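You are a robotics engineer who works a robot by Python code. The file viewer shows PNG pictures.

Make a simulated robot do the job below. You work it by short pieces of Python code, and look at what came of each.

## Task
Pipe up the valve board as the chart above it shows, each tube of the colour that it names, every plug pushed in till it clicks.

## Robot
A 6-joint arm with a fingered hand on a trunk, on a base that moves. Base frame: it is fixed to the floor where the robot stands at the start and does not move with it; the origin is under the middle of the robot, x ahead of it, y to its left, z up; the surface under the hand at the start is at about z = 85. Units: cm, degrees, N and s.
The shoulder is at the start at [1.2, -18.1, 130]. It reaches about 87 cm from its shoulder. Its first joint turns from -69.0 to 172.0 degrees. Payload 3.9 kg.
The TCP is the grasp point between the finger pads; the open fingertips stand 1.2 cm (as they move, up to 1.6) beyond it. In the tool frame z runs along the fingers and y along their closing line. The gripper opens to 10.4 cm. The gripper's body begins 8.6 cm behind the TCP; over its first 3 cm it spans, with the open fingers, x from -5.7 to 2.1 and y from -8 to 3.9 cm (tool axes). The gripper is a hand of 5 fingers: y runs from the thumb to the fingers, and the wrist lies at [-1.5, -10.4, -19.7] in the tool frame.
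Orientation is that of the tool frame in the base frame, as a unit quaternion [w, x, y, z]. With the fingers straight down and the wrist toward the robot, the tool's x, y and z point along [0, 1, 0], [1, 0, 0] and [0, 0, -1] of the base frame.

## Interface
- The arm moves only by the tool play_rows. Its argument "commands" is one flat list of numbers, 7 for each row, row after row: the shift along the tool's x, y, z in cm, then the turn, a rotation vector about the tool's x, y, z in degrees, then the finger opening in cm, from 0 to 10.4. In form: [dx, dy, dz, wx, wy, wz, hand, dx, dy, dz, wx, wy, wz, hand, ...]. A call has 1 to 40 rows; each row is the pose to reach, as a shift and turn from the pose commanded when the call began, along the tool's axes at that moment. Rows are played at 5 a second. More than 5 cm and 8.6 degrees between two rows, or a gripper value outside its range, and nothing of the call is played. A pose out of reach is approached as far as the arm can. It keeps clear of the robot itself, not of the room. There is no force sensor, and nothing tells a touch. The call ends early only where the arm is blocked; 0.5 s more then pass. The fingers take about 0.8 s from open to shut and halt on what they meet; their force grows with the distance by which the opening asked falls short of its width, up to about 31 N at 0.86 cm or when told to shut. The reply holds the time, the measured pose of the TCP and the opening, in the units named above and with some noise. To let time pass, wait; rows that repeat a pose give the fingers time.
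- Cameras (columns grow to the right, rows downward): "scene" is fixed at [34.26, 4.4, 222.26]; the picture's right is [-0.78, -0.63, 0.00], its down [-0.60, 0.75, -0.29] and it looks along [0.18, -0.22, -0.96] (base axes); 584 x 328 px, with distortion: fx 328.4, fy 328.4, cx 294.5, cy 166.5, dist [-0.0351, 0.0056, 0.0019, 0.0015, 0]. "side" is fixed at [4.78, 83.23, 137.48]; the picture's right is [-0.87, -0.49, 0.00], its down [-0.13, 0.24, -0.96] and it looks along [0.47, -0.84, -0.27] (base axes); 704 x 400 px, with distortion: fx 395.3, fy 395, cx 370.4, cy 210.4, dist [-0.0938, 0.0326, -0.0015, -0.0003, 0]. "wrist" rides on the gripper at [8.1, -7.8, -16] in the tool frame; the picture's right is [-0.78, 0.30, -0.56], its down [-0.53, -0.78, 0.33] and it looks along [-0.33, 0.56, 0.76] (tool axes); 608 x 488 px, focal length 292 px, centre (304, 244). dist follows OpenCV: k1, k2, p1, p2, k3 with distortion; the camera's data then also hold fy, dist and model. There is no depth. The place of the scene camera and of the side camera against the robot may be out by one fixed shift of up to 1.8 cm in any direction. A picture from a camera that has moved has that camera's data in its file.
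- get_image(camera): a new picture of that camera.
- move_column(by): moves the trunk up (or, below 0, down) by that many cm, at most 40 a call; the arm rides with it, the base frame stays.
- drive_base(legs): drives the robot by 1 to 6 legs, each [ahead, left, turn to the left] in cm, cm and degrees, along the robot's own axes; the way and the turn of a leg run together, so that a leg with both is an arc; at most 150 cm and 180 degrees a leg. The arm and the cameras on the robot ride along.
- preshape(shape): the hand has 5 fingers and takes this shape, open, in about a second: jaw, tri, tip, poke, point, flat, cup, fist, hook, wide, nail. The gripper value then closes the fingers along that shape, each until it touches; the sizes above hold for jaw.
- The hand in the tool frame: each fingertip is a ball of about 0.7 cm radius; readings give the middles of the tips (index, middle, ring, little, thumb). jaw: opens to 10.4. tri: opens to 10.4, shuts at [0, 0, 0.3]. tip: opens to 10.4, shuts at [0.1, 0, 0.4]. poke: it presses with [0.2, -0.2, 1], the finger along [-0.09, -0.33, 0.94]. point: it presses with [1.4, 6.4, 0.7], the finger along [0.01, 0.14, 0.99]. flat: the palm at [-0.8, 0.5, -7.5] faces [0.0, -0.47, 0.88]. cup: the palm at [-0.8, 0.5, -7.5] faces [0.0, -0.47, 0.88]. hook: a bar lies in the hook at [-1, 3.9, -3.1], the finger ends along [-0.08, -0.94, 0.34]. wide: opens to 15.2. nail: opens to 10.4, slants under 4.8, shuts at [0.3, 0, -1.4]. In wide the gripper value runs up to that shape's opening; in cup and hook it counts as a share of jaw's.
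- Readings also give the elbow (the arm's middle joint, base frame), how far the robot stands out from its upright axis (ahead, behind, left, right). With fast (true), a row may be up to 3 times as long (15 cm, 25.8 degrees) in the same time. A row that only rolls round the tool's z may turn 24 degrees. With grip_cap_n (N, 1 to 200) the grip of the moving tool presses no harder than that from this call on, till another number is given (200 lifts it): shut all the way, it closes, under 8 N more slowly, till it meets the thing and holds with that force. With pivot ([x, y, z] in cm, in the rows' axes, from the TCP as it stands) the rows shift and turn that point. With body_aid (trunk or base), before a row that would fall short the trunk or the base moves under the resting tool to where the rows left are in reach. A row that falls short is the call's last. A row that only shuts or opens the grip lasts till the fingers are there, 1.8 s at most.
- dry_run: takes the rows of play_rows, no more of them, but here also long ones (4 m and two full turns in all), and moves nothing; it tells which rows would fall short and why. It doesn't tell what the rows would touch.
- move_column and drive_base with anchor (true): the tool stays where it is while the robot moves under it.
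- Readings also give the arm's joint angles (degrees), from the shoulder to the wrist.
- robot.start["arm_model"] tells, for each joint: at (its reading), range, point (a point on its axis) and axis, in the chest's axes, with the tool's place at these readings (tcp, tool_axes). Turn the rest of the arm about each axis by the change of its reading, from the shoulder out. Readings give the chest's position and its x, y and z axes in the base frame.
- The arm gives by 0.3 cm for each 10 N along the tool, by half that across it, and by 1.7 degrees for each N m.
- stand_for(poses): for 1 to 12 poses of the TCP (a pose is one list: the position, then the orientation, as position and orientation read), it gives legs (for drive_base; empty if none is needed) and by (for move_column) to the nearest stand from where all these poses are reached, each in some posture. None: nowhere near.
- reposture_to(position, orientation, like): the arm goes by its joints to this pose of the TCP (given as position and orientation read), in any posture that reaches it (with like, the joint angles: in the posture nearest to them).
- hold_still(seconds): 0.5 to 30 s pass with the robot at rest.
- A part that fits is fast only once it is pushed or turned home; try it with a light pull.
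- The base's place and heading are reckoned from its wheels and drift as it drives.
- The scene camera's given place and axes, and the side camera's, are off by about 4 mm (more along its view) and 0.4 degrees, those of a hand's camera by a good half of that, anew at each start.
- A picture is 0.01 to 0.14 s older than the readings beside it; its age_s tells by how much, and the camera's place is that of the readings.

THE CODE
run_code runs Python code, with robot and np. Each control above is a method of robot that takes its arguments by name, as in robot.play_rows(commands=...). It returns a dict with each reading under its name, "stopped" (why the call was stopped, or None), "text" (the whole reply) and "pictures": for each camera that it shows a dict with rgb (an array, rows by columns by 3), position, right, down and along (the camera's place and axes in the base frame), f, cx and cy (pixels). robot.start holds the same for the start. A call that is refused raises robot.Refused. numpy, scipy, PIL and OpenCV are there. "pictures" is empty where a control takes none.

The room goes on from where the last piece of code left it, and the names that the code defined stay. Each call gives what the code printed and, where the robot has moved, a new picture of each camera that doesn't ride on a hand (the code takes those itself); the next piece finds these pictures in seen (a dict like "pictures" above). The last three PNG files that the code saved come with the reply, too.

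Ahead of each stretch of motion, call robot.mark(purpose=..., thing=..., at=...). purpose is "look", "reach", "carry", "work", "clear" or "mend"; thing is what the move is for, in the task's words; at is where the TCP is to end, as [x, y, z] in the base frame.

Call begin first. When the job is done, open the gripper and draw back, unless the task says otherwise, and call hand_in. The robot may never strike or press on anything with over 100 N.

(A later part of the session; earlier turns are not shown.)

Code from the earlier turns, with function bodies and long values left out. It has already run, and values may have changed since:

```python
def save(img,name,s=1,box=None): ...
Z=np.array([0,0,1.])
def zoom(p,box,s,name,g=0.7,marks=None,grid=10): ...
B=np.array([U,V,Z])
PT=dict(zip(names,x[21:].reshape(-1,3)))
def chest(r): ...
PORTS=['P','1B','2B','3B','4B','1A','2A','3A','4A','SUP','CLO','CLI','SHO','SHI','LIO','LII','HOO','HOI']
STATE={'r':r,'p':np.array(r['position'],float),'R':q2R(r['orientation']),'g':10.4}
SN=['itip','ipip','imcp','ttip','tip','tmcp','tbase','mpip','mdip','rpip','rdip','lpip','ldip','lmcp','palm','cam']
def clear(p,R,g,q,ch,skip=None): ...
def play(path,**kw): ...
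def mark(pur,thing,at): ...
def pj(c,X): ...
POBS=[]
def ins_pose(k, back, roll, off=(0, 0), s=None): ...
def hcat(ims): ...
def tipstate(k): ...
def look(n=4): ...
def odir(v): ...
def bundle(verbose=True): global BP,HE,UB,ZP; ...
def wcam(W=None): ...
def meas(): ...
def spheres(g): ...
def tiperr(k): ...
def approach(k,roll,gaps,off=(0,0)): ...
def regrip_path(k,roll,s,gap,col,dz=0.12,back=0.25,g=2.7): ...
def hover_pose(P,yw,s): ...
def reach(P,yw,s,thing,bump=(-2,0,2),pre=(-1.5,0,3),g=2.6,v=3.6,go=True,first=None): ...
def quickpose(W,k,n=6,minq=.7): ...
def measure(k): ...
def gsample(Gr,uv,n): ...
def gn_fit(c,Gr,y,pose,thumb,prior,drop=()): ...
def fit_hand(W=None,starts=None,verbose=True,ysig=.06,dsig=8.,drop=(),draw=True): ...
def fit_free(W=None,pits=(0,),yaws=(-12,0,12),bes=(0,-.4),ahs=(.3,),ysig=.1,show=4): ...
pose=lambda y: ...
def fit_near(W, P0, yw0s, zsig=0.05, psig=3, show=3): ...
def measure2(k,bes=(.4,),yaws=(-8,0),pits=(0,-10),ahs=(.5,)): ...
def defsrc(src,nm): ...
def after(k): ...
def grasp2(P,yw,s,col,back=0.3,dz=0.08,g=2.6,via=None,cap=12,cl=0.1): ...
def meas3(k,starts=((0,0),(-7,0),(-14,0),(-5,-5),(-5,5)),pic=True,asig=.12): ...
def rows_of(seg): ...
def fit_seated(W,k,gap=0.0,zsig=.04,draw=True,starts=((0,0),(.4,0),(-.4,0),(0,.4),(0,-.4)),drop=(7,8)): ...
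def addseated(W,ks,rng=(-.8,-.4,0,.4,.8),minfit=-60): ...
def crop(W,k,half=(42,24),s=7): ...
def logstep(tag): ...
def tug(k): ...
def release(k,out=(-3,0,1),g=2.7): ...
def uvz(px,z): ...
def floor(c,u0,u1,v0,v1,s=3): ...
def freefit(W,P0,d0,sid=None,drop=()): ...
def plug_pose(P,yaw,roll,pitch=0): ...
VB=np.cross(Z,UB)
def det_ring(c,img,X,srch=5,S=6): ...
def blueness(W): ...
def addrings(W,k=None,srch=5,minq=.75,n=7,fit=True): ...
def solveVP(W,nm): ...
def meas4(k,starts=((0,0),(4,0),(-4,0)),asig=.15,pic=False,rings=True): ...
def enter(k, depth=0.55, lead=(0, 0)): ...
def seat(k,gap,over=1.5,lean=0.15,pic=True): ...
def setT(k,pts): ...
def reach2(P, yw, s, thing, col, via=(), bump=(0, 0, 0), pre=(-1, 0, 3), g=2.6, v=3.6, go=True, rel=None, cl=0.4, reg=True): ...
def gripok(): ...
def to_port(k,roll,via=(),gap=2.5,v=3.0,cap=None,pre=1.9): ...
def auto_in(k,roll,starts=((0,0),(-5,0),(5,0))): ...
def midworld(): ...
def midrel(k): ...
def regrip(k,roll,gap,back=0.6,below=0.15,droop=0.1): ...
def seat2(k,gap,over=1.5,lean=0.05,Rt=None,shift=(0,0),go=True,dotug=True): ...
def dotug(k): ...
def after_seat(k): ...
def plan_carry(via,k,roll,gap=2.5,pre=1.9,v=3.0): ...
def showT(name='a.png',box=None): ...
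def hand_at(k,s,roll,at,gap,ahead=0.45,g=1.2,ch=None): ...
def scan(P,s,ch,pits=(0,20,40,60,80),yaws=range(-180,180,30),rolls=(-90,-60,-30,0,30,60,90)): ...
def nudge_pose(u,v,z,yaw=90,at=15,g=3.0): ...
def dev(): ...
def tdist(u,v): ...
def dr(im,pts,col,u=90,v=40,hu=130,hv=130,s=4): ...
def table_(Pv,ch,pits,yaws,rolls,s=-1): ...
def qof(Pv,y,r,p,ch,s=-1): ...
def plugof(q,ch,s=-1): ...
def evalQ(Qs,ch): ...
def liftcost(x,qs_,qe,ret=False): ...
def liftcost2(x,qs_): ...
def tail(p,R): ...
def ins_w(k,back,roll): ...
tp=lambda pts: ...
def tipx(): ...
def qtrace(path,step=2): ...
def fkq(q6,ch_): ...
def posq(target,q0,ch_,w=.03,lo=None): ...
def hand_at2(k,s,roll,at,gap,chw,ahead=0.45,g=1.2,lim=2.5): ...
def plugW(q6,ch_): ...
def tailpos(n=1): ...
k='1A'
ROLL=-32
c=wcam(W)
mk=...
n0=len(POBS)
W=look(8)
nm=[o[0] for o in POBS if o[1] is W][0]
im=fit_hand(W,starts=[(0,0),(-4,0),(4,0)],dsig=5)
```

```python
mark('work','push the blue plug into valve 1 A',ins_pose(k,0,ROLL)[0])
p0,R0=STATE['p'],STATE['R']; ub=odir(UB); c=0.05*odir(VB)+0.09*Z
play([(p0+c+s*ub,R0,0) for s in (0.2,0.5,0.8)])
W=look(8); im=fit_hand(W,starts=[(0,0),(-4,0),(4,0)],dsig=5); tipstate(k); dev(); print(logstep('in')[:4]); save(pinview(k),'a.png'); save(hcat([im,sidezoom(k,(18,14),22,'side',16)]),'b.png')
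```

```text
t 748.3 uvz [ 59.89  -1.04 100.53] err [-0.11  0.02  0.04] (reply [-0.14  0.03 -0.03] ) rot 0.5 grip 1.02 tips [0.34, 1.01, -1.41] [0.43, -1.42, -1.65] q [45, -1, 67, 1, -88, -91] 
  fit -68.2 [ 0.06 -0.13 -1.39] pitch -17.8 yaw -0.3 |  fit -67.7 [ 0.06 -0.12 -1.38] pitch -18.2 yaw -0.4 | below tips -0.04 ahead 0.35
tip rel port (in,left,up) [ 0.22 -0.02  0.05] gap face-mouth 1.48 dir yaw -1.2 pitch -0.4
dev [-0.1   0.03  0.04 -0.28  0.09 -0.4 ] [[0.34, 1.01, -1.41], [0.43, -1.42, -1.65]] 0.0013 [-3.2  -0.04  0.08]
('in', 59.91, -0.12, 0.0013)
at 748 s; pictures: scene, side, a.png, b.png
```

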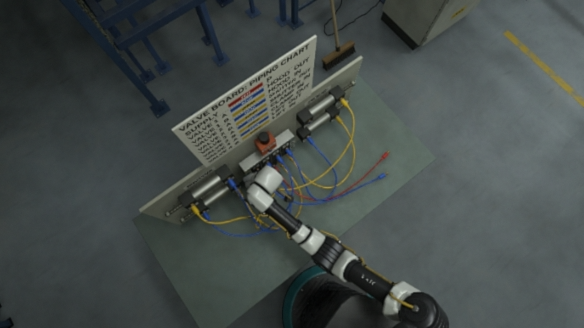

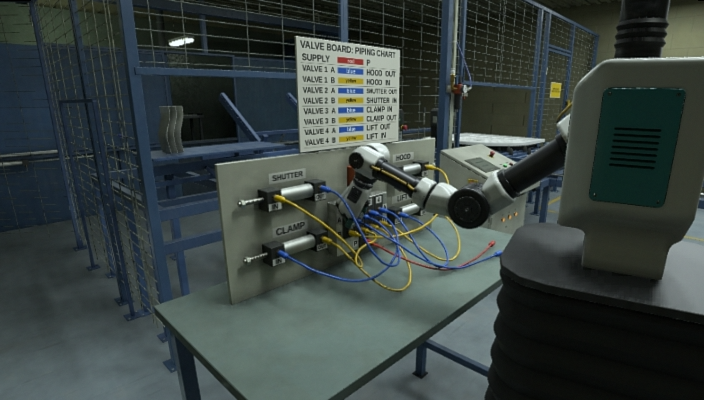

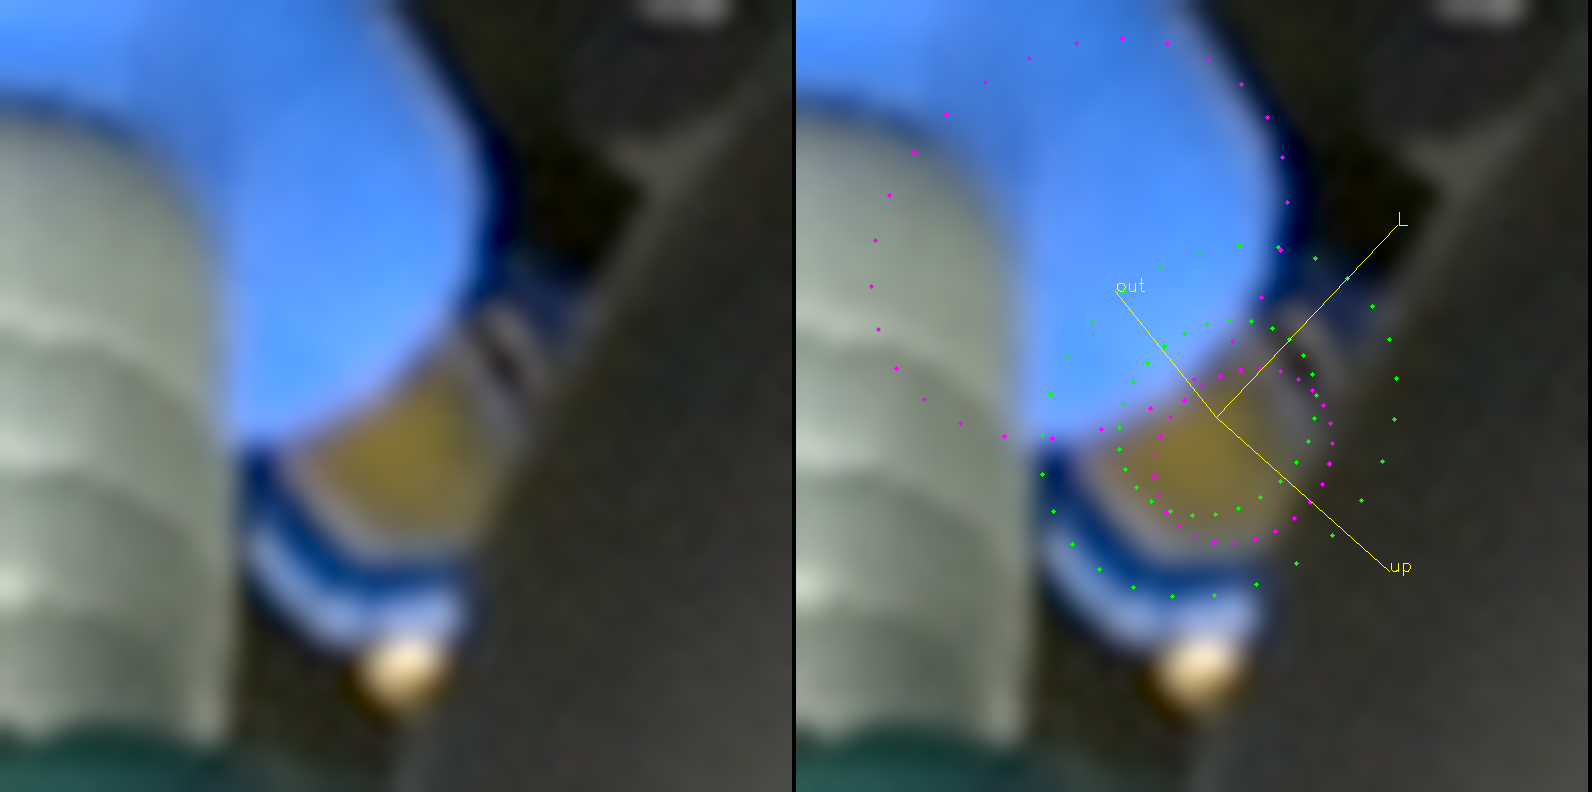

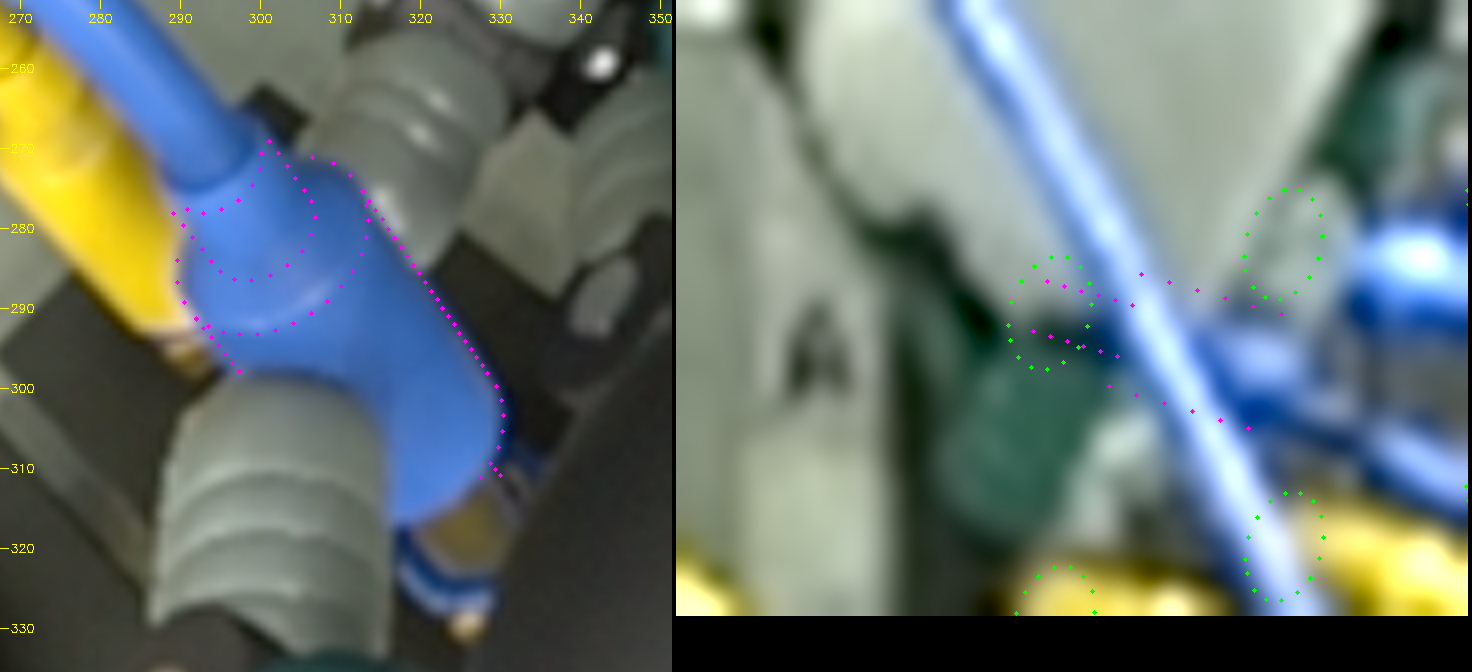

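```python
p0,R0=STATE['p'],STATE['R']; ub=odir(UB); c=0.1*odir(VB)-0.03*Z
play([(p0+c+s*ub,R0,0) for s in (0.0,0.2,0.4)])
W=look(8); im=fit_hand(W,starts=[(0,0),(-4,0),(4,0)],dsig=5); tipstate(k); dev(); print(logstep('in')[:4]); save(pinview(k),'a.png'); save(im,'b.png')
```

```text
t 749.2 uvz [ 60.    -0.99 100.42] err [-0.4   0.01 -0.04] (reply [-0.42  0.05 -0.07] ) rot 0.6 grip 0.79 tips [0.39, 0.97, -1.39] [0.58, -1.27, -1.51] q [46, -1, 65, 1, -87, -91] 
  fit -66.6 [ 0.14 -0.11 -1.35] pitch -19.4 yaw -0.8 |  fit -62.8 [ 0.05 -0.12 -1.32] pitch -15.7 yaw 2.9 | below tips -0.07 ahead 0.36
tip rel port (in,left,up) [ 0.28  0.04 -0.06] gap face-mouth 1.42 dir yaw -0.8 pitch 1.0
dev [-0.4   0.01 -0.04 -0.26  0.29 -0.41] [[0.39, 0.97, -1.39], [0.58, -1.27, -1.51]] 0.0 [-3.14  0.01 -0.15]
('in', 60.31, -0.41, 0.0)
at 749 s; pictures: scene, side, a.png, b.png
```

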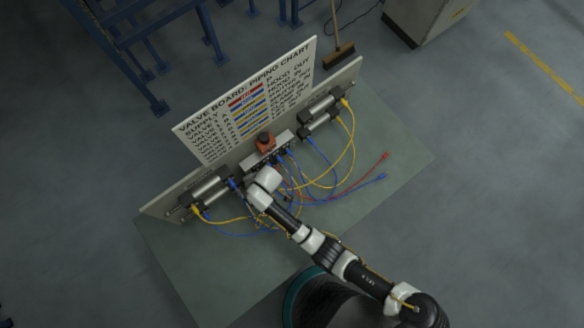

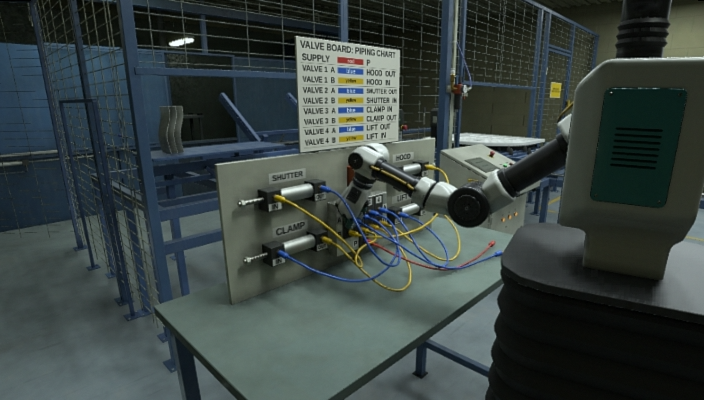

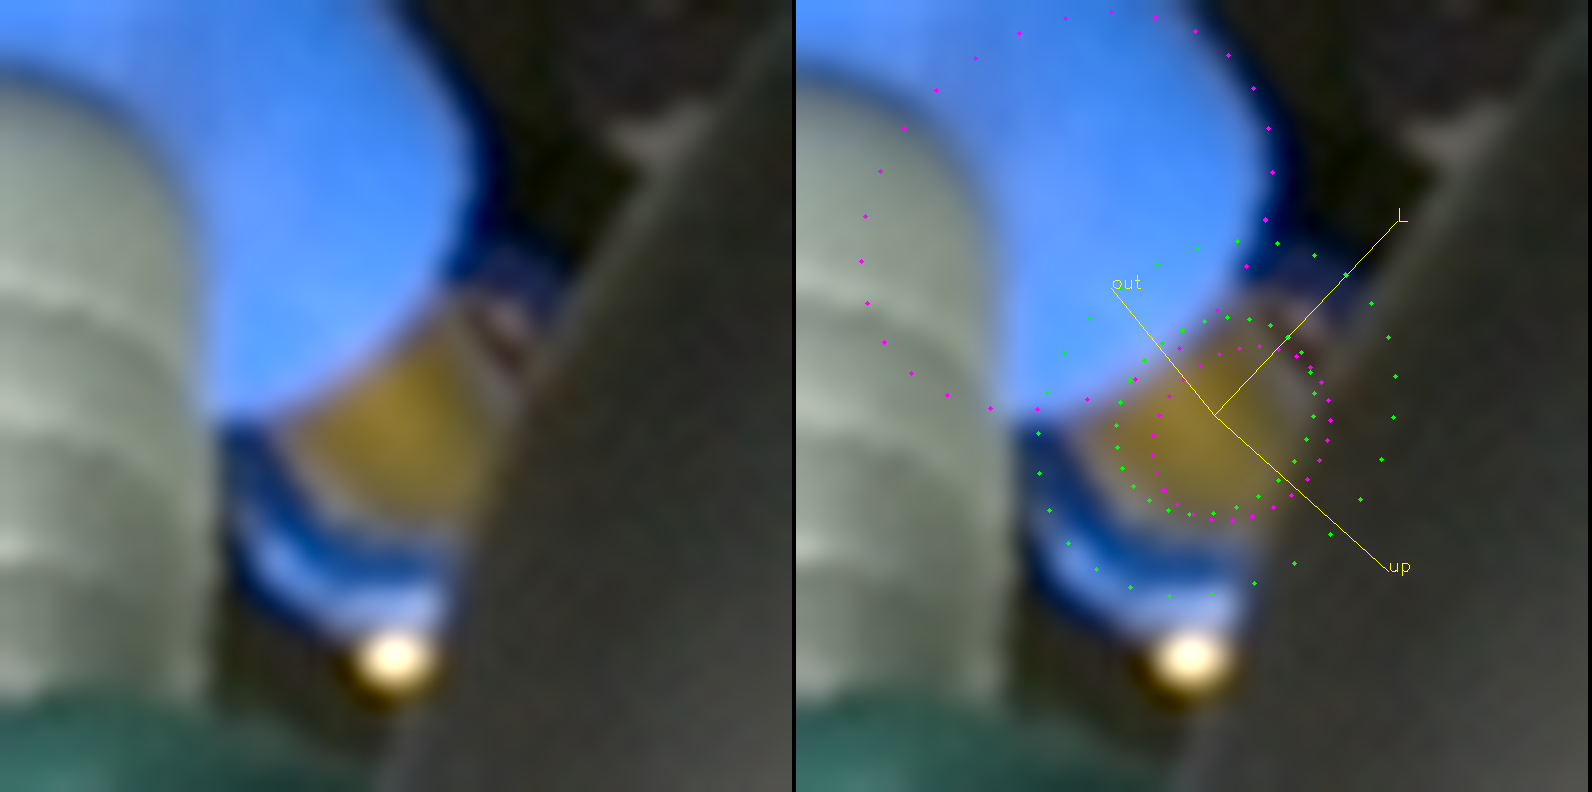

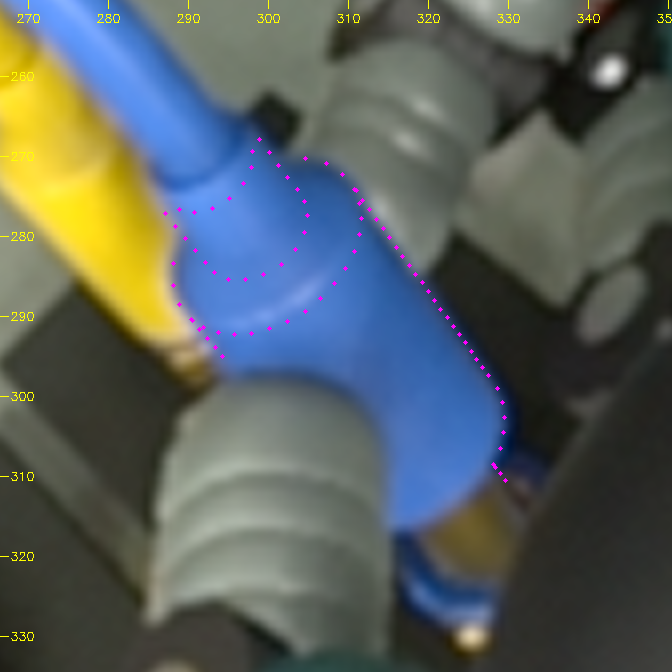

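```python
p0,R0=STATE['p'],STATE['R']; ub=odir(UB)
play([(p0-0.5*ub,R0,0),(p0-0.66*ub-0.06*Z,R0,0)])
W=look(10); im=fit_hand(W,starts=[(0,0),(-4,0),(4,0)],dsig=5); tipstate(k); dev(); print(logstep('in')[:4]); save(pinview(k,half=16,s=26),'a.png'); save(im,'b.png')
```

```text
t 750.1 uvz [ 59.8   -1.14 100.44] err [ 0.06 -0.19  0.03] (reply [-0.01 -0.06 -0.01] ) rot 0.5 grip 0.73 tips [0.39, 1.12, -1.25] [0.18, -1.29, -1.5] q [45, -1, 67, 0, -88, -91] 
  fit -69.7 [-0.03 -0.1  -1.34] pitch -18.4 yaw 3.5 |  fit -69.6 [-0.02 -0.1  -1.34] pitch -18.5 yaw 3.4 | below tips -0.12 ahead 0.28
tip rel port (in,left,up) [ 0.23  0.11 -0.19] gap face-mouth 1.47 dir yaw 2.4 pitch -1.9
dev [ 0.06 -0.16 -0.01 -0.2   0.05 -0.44] [[0.39, 1.12, -1.25], [0.18, -1.29, -1.5]] 0.0021 [-3.13 -0.07 -0.19]
('in', 59.65, 0.03, 0.0021)
at 751 s; pictures: scene, side, a.png, b.png
```

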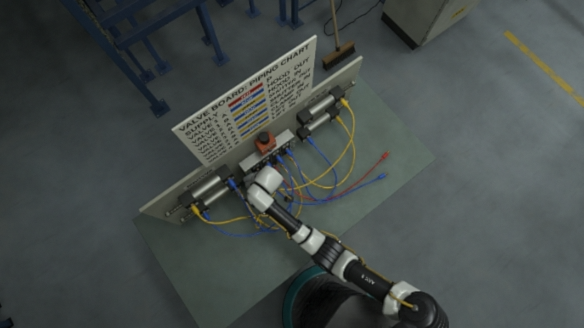

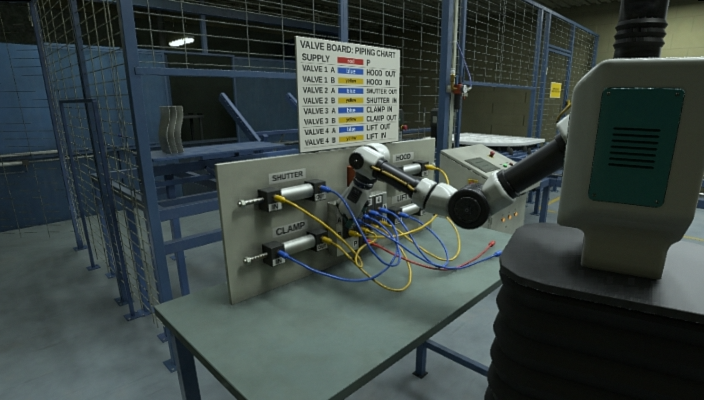

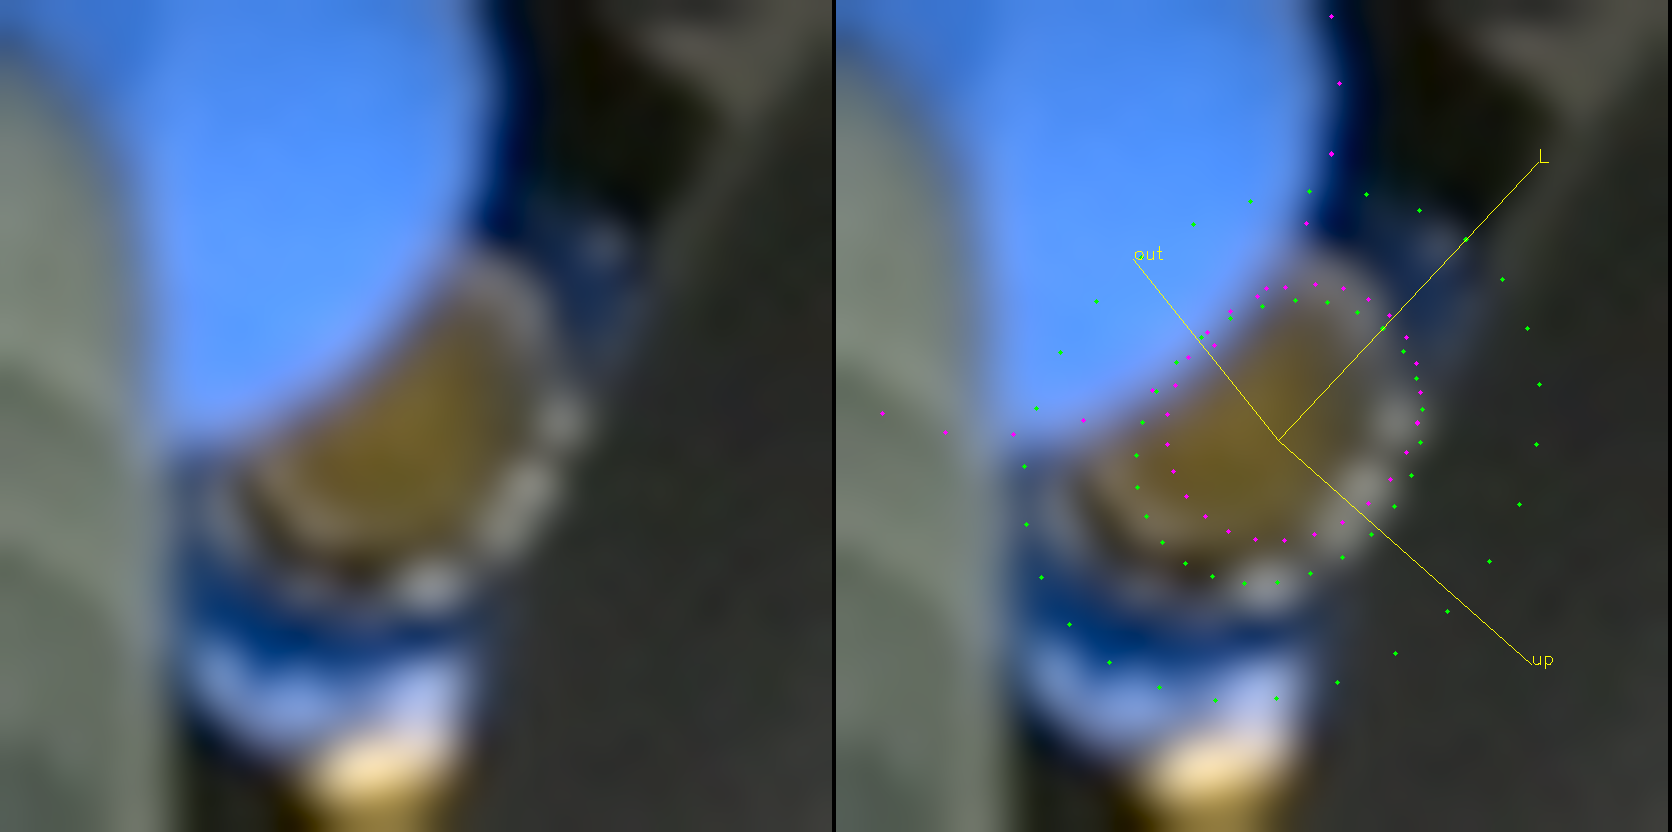

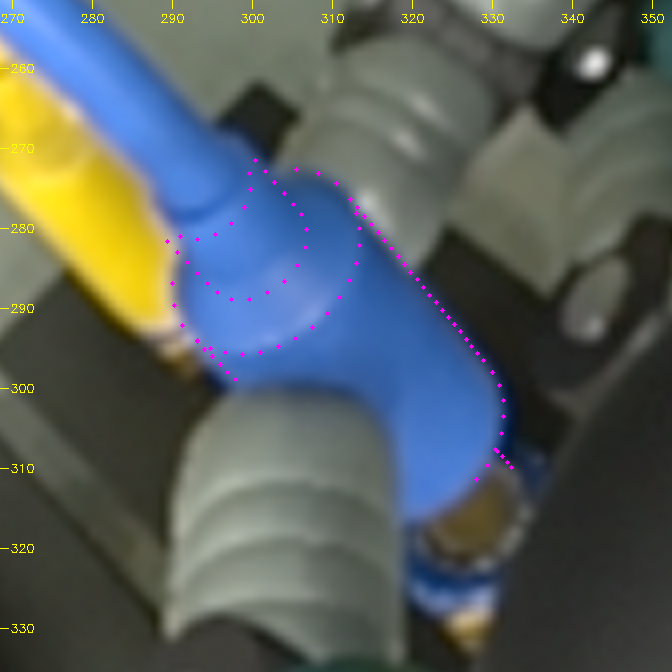

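```python
p0,R0=STATE['p'],STATE['R']; ub=odir(UB); vb=odir(VB)
seq=[(0.1,-0.02,0.05),(0.2,-0.07,0.05),(0.3,-0.02,0.12),(0.4,0.06,0.05),(0.5,0.0,-0.03),(0.58,0,0.04)]
play([(p0+a*ub+b*vb+c_*Z,R0,0) for a,b,c_ in seq])
W=look(10); im=fit_hand(W,starts=[(0,0),(0,-4),(4,-3)],dsig=5); tipstate(k); dev(); print(logstep('in')[:4]); save(pinview(k,half=16,s=26),'a.png'); save(im,'b.png')
```

```text
t 752.2 uvz [ 60.12  -1.08 100.44] err [-0.21 -0.09 -0.01] (reply [-0.04 -0.04 -0.  ] ) rot 0.6 grip 0.8 tips [0.31, 1.04, -1.34] [0.26, -1.4, -1.54] q [46, -1, 65, 1, -87, -91] 
  fit -68.4 [-0.01 -0.13 -1.35] pitch -17.8 yaw 1.9 |  fit -68.4 [-0.01 -0.13 -1.36] pitch -17.9 yaw 1.8 | below tips -0.07 ahead 0.30
tip rel port (in,left,up) [ 0.53  0.05 -0.12] gap face-mouth 1.17 dir yaw 0.6 pitch -1.8
dev [-0.2  -0.08 -0.01 -0.27  0.31 -0.44] [[0.31, 1.04, -1.34], [0.26, -1.4, -1.54]] 0.0019 [-2.84 -0.05 -0.05]
('in', 60.23, -0.12, 0.0019)
at 752 s; pictures: scene, side, a.png, b.png
```

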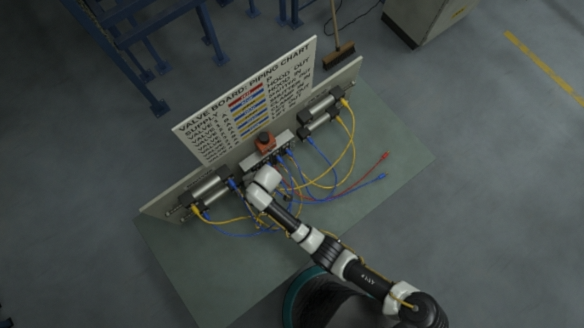

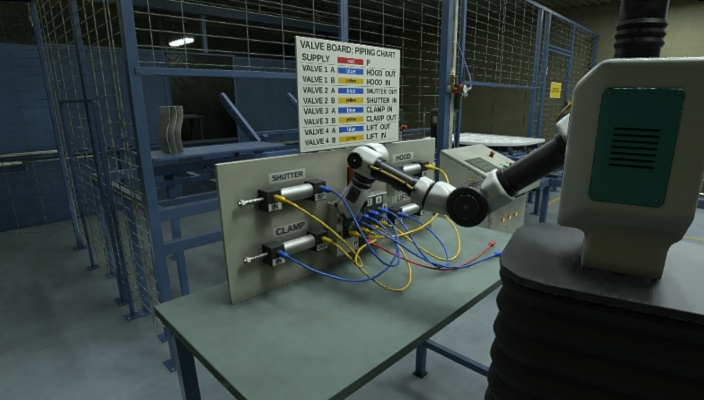

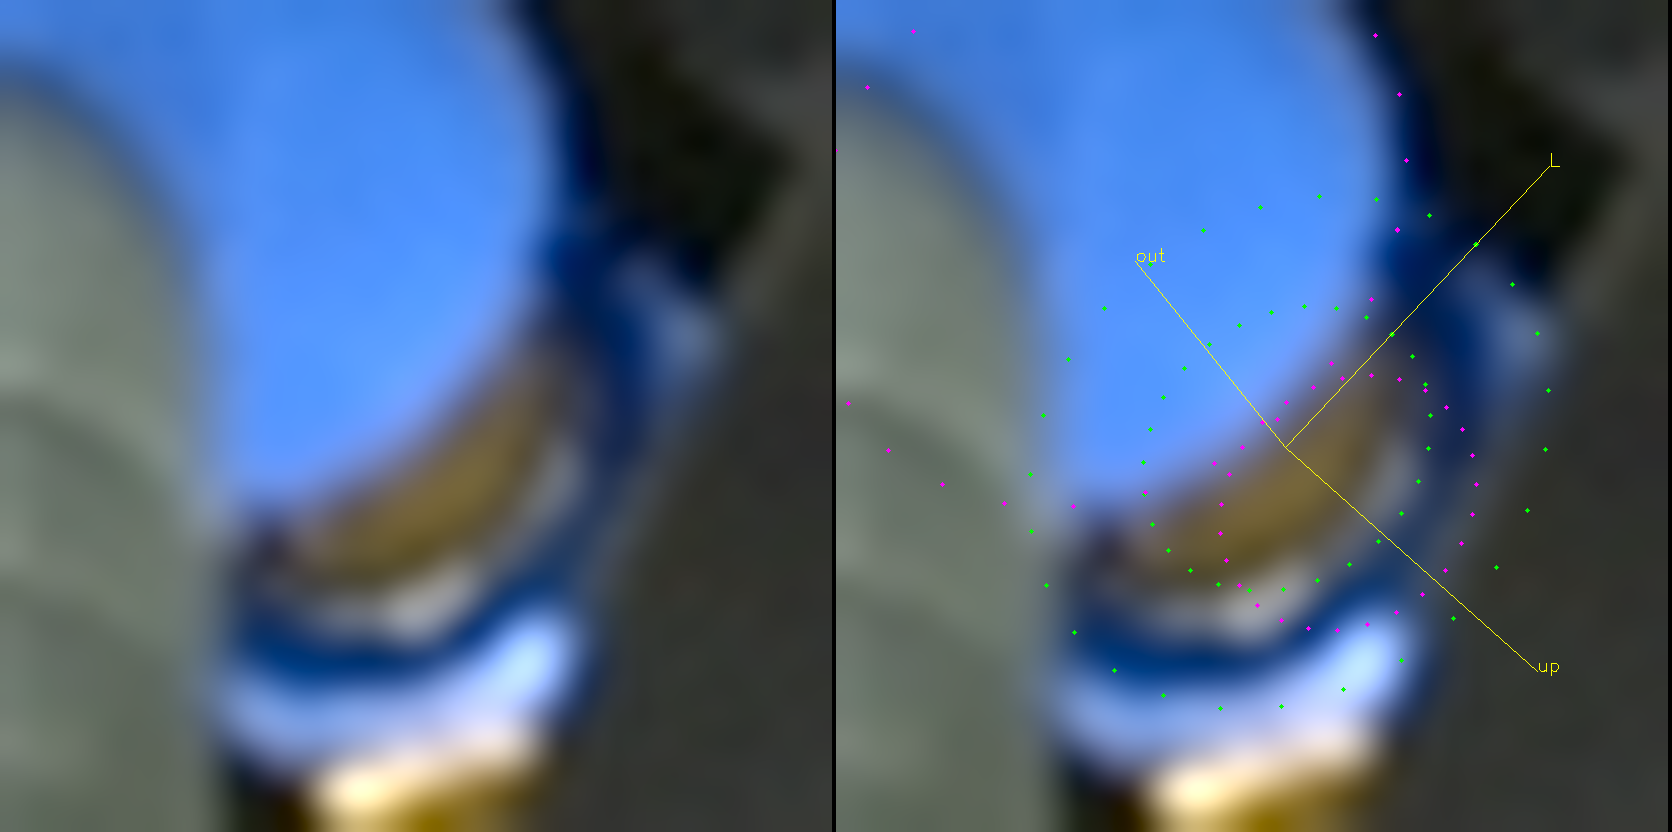

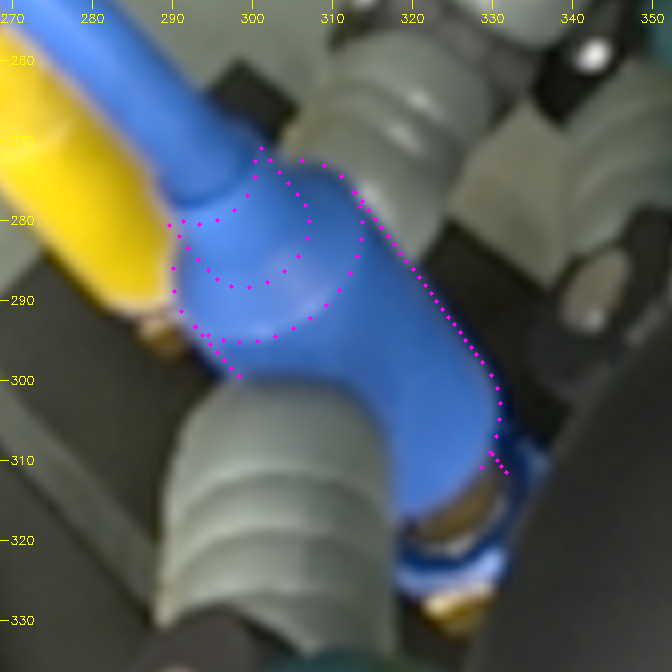

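```python
pm,Rm=meas(); q=np.array(STATE['r']['joint angles'],float); ch=chest(STATE['r'])
for dd in (0,.3,.45,.6): print(dd,clear(pm+dd*odir(UB),Rm,1.0,q,ch,k))
ft=np.array(STATE['r']['fingertips']); print(ft.tolist()); print([(B@o2wP(pm+Rm@f)).round(2).tolist() for f in ft]); sp=spheres(1.0); print([(n,(B@o2wP(pm+Rm@s_[:3])).round(1).tolist(),s_[3]) for n,s_ in zip(SN,sp) if n[0] in 'lr'])
save(hcat([sidezoom(k,(26,22),16,'side',24),sidezoom(k,(20,20),17,'scene',16)]),'a.png')
```

```text
0 (0.4, 'ldip', 'valve')
0.3 (0.1, 'ldip', 'valve')
0.45 (-0.0, 'ldip', 'valve')
0.6 (-0.2, 'ldip', 'valve')
[[0.31, 1.04, -1.34], [-0.81, -0.24, -5.9], [-2.48, -0.42, -6.64], [-3.7, -0.54, -7.04], [0.26, -1.4, -1.54]]
[[64.59, 3.29, 100.75], [63.42, 4.64, 105.28], [64.54, 5.25, 106.6], [65.43, 5.65, 107.45], [64.53, 1.33, 102.23]]
[('rpip', [66.0, 7.1, 102.7], np.float64(0.8)), ('rdip', [65.9, 4.8, 104.1], np.float64(0.75)), ('lpip', [66.9, 7.6, 103.9], np.float64(0.8)), ('ldip', [66.8, 5.4, 105.2], np.float64(0.75)), ('lmcp', [65.6, 9.1, 107.1], np.float64(1.3))]
at 752 s; pictures: a.png
```

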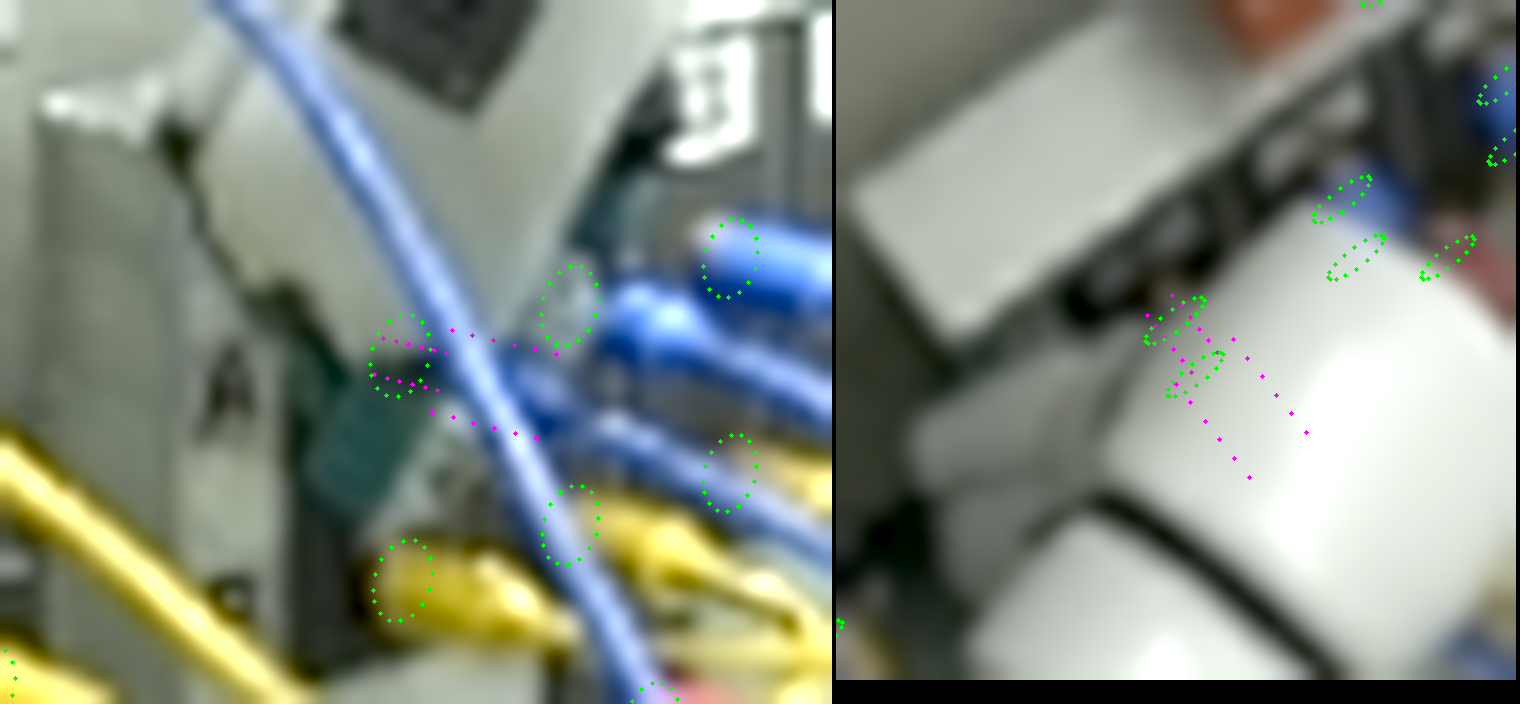

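```python
goin(k,0.42,13,(0.04,0.03))
W=look(10); im=fit_hand(W,starts=[(0,0),(-6,0),(-12,0)],dsig=5); tipstate(k); dev(); print(logstep('in')[:4]); save(pinview(k,half=20,s=20),'a.png'); save(hcat([im,sidezoom(k,(26,22),16,'side',16)]),'b.png')
```

```text
rows 7 ikerr 0.01 margin 23 maxdq 3 clear (-0.2, 'ldip', 'valve', 1) q [38, 0, 76, 3, -80, -99]
t 753.9 uvz [ 60.86  -1.1  100.43] err [-0.13 -0.23 -0.25] (reply [-0.22 -0.1  -0.24] ) rot 1.2 grip 0.69 tips [0.31, 1.04, -1.34] [0.32, -1.3, -1.53] q [38, -1, 75, 2, -80, -98] 
  fit -68.0 [-0.01 -0.12 -1.39] pitch -10.4 yaw 1.3 |  fit -67.9 [-0.01 -0.12 -1.4 ] pitch -10.1 yaw 1.4 | below tips -0.16 ahead 0.29
tip rel port (in,left,up) [1.   0.14 0.  ] gap face-mouth 0.70 dir yaw 2.7 pitch 2.7
dev [-0.11 -0.21 -0.23 -0.24  0.87 -0.83] [[0.31, 1.04, -1.34], [0.32, -1.3, -1.53]] 0.0015 [-2.34 -0.1  -0.29]
('in', 60.88, -0.16, 0.0015)
at 754 s; pictures: scene, side, a.png, b.png
```

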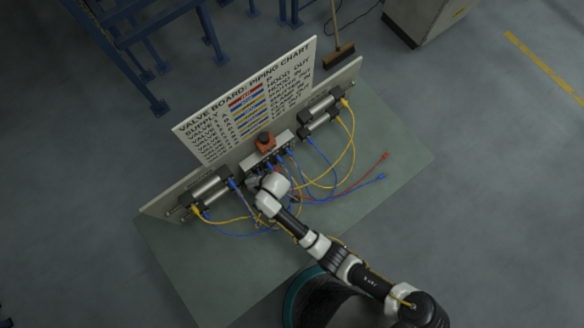

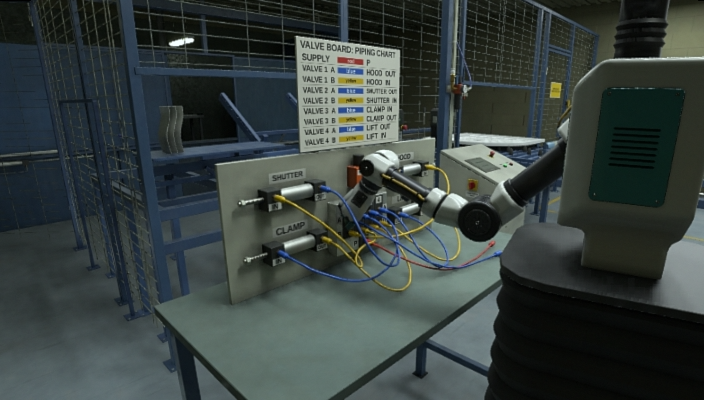

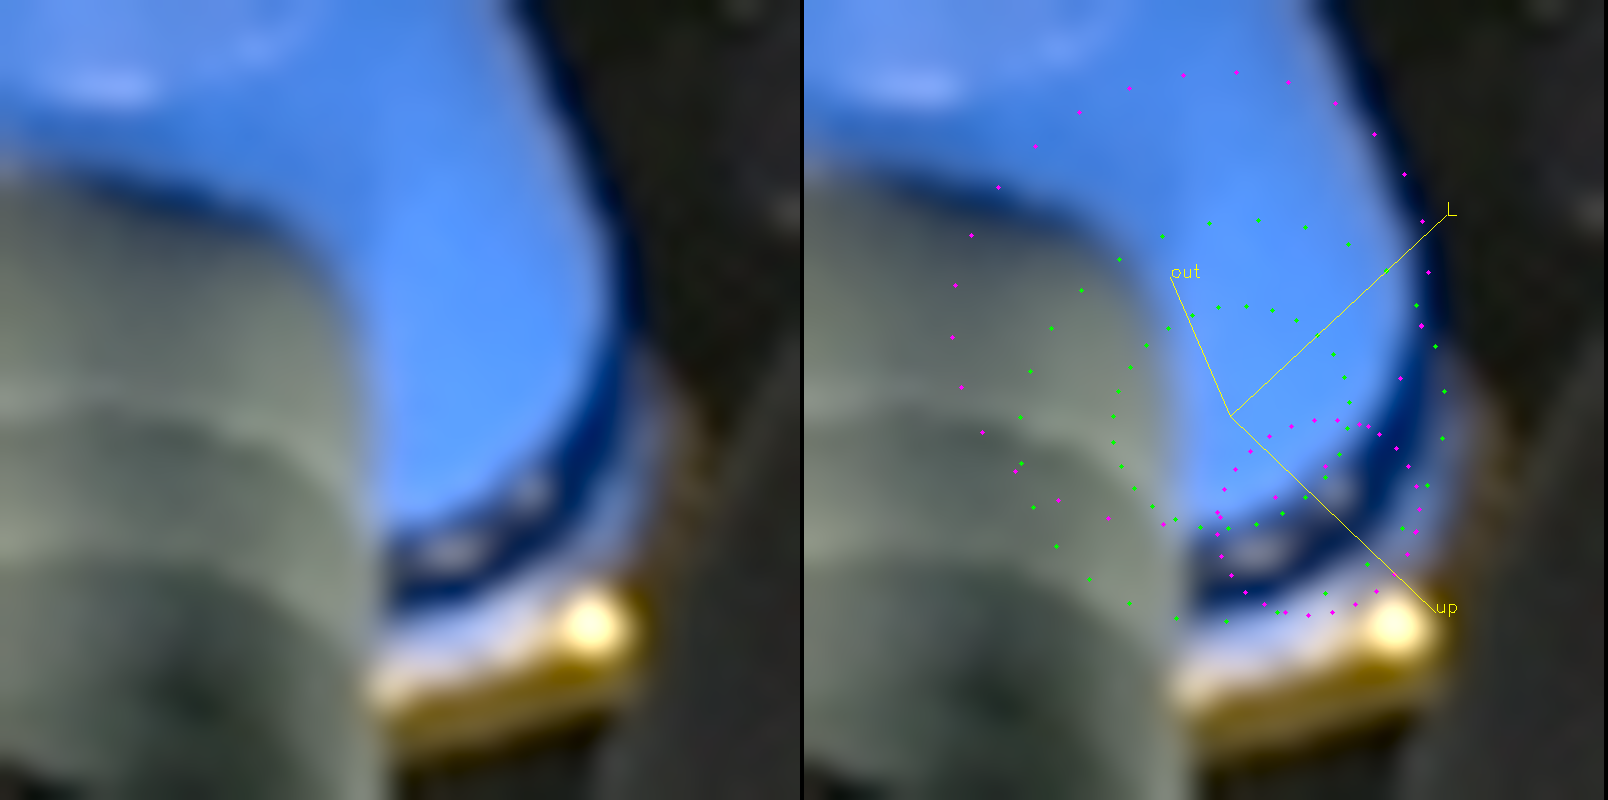

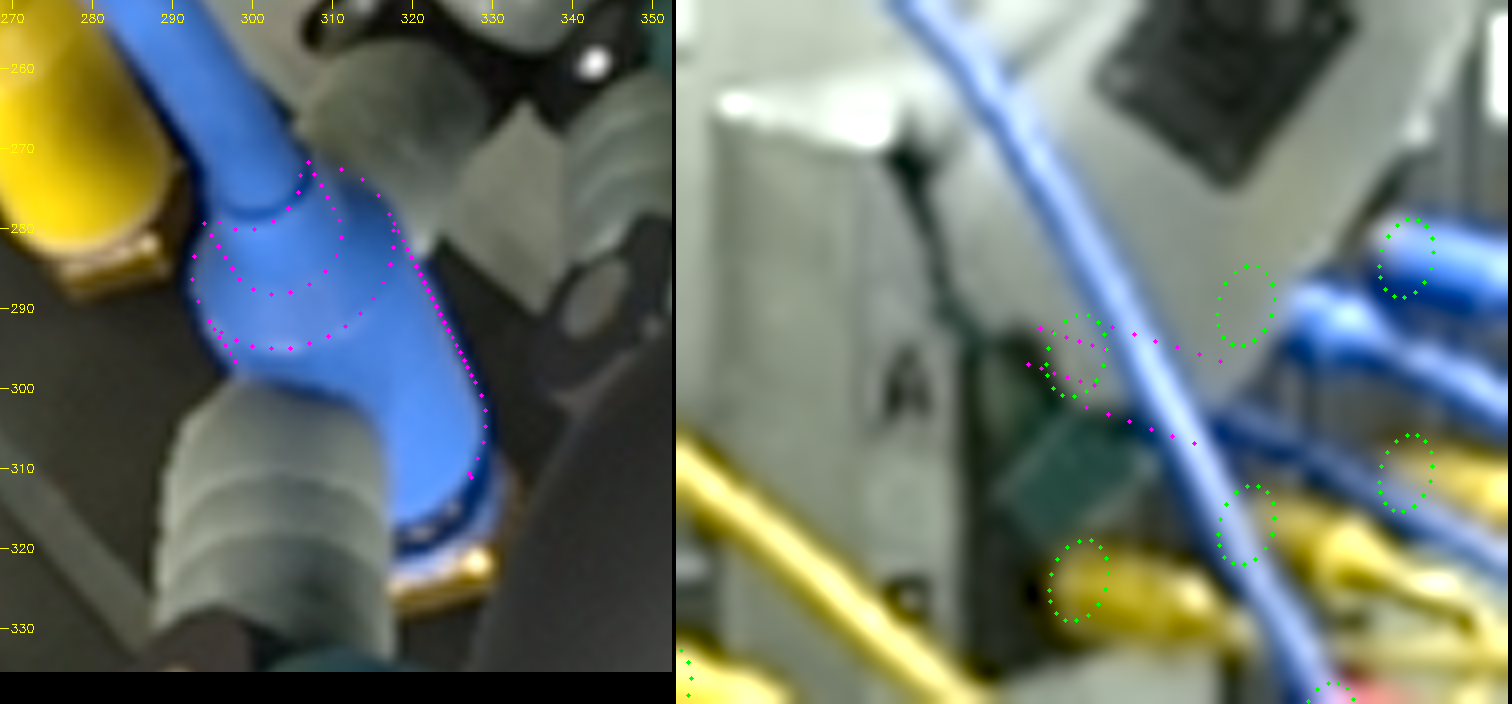

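```python
print(seat3(k,0.55,(0.14,0.17))); dev(); W=look(8); im=fit_hand(W,starts=[(0,0),(4,0)],dsig=5); tipstate(k); save(hcat([pinview(k,half=20,s=14),im]),'b.png')
```

```text
rows 8 ikerr 0.00 margin 23 maxdq 1 clear (0.3, 'ldip', 'valve', 2) q [40, 0, 74, 3, -79, -99]
t 755.7 uvz [ 61.09  -0.9  100.52] err [-0.97 -0.09 -0.33] (reply [-0.95 -0.27 -0.37] ) rot 1.0 grip 0.73 tips [0.42, 1.18, -1.29] [0.47, -1.3, -1.54] q [40, -1, 73, 2, -80, -99] 
('press', 61.95, -0.94, -0.0011) tips rel port [-2.21  0.1  -0.32]
True
dev [-0.95 -0.1  -0.31 -0.18  0.99 -0.26] [[0.42, 1.18, -1.29], [0.47, -1.3, -1.54]] -0.0011 [-2.21  0.1  -0.32]
  fit -65.3 [ 0.09 -0.04 -1.33] pitch -8.9 yaw -0.9 |  fit -63.9 [ 0.08 -0.04 -1.33] pitch -8.4 yaw -0.4 | below tips -0.15 ahead 0.33
tip rel port (in,left,up) [ 1.18  0.24 -0.06] gap face-mouth 0.52 dir yaw 0.7 pitch 2.5
at 756 s; pictures: scene, side, a.png, b.png
```

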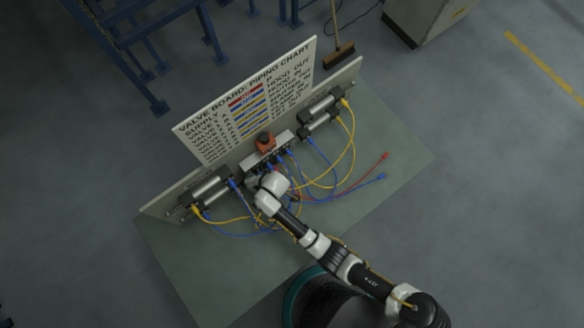

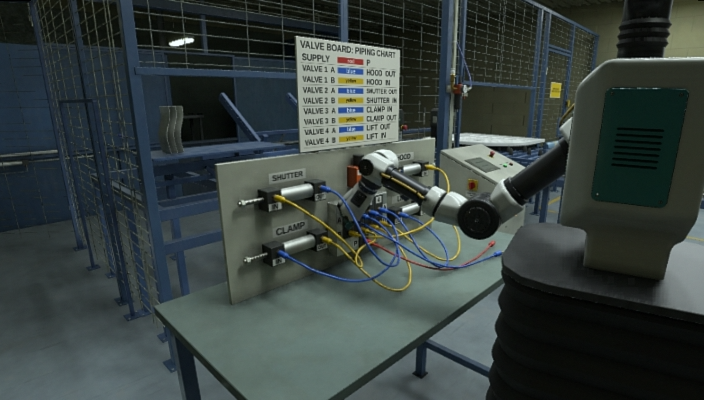

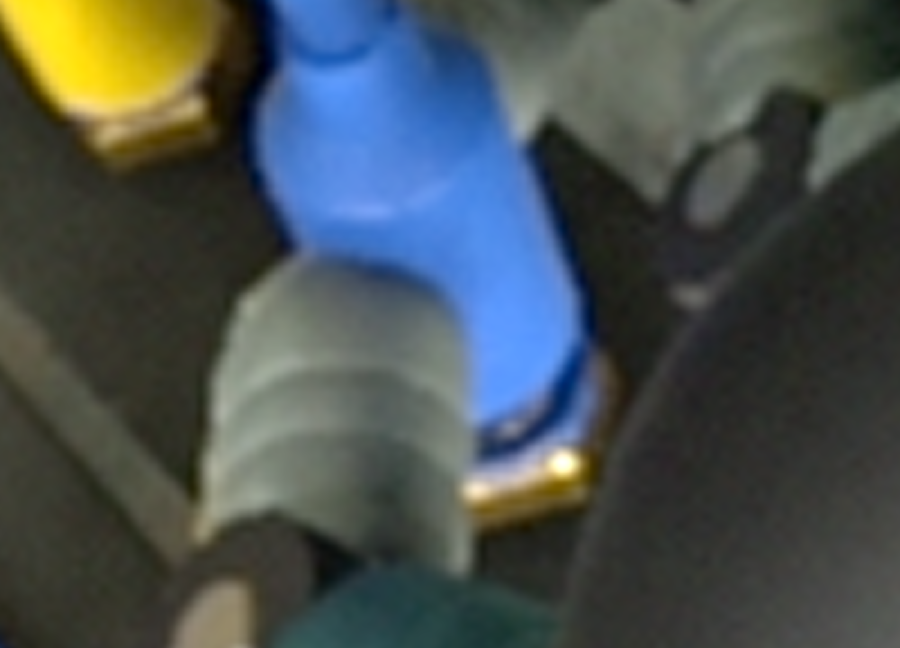

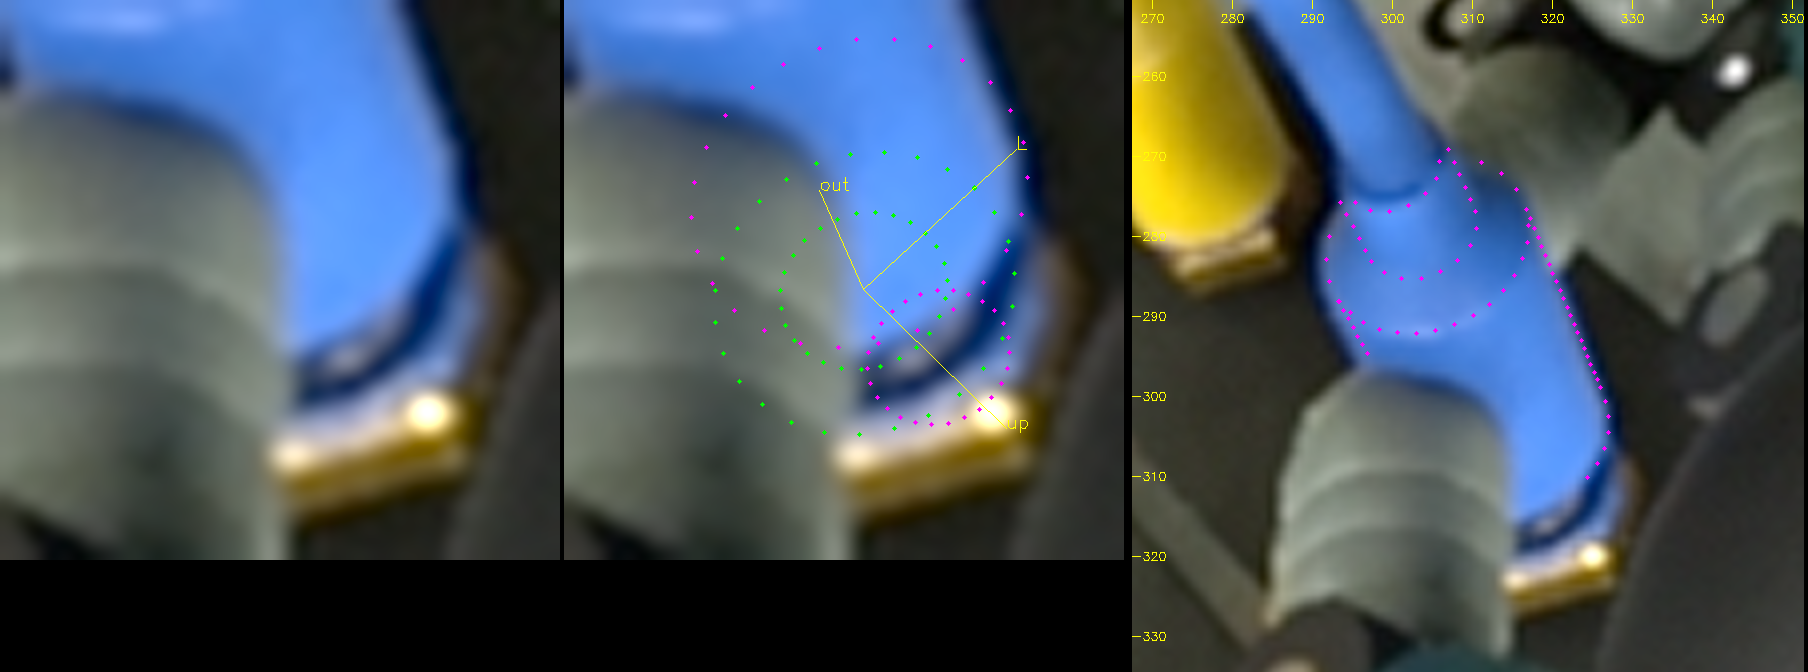

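```python
wiggle(k,(-0.04,0.3),add=0.15,r=0.13); dev(); W=look(8); im=fit_hand(W,starts=[(0,0),(4,0)],dsig=5); tipstate(k); save(hcat([pinview(k,half=20,s=14),im]),'b.png')
```

```text
t 757.1 uvz [ 61.25  -1.04 100.71] err [-0.96 -0.18 -0.44] (reply [-0.93 -0.05 -0.55] ) rot 1.1 grip 0.73 tips [0.42, 1.18, -1.29] [0.47, -1.3, -1.54] q [40, -1, 73, 2, -80, -99] 
('press', 62.1, -0.93, -0.0008) tips rel port [-2.04 -0.03 -0.13]
dev [-0.94 -0.19 -0.42 -0.19  1.09 -0.04] [[0.42, 1.18, -1.29], [0.47, -1.3, -1.54]] -0.0008 [-2.04 -0.03 -0.13]
  fit -65.4 [ 0.16 -0.03 -1.38] pitch -6.9 yaw -0.8 |  fit -65.3 [ 0.15 -0.03 -1.37] pitch -6.8 yaw -0.9 | below tips -0.15 ahead 0.25
tip rel port (in,left,up) [1.27 0.08 0.02] gap face-mouth 0.43 dir yaw -0.1 pitch 0.7
at 757 s; pictures: scene, side, a.png, b.png
```

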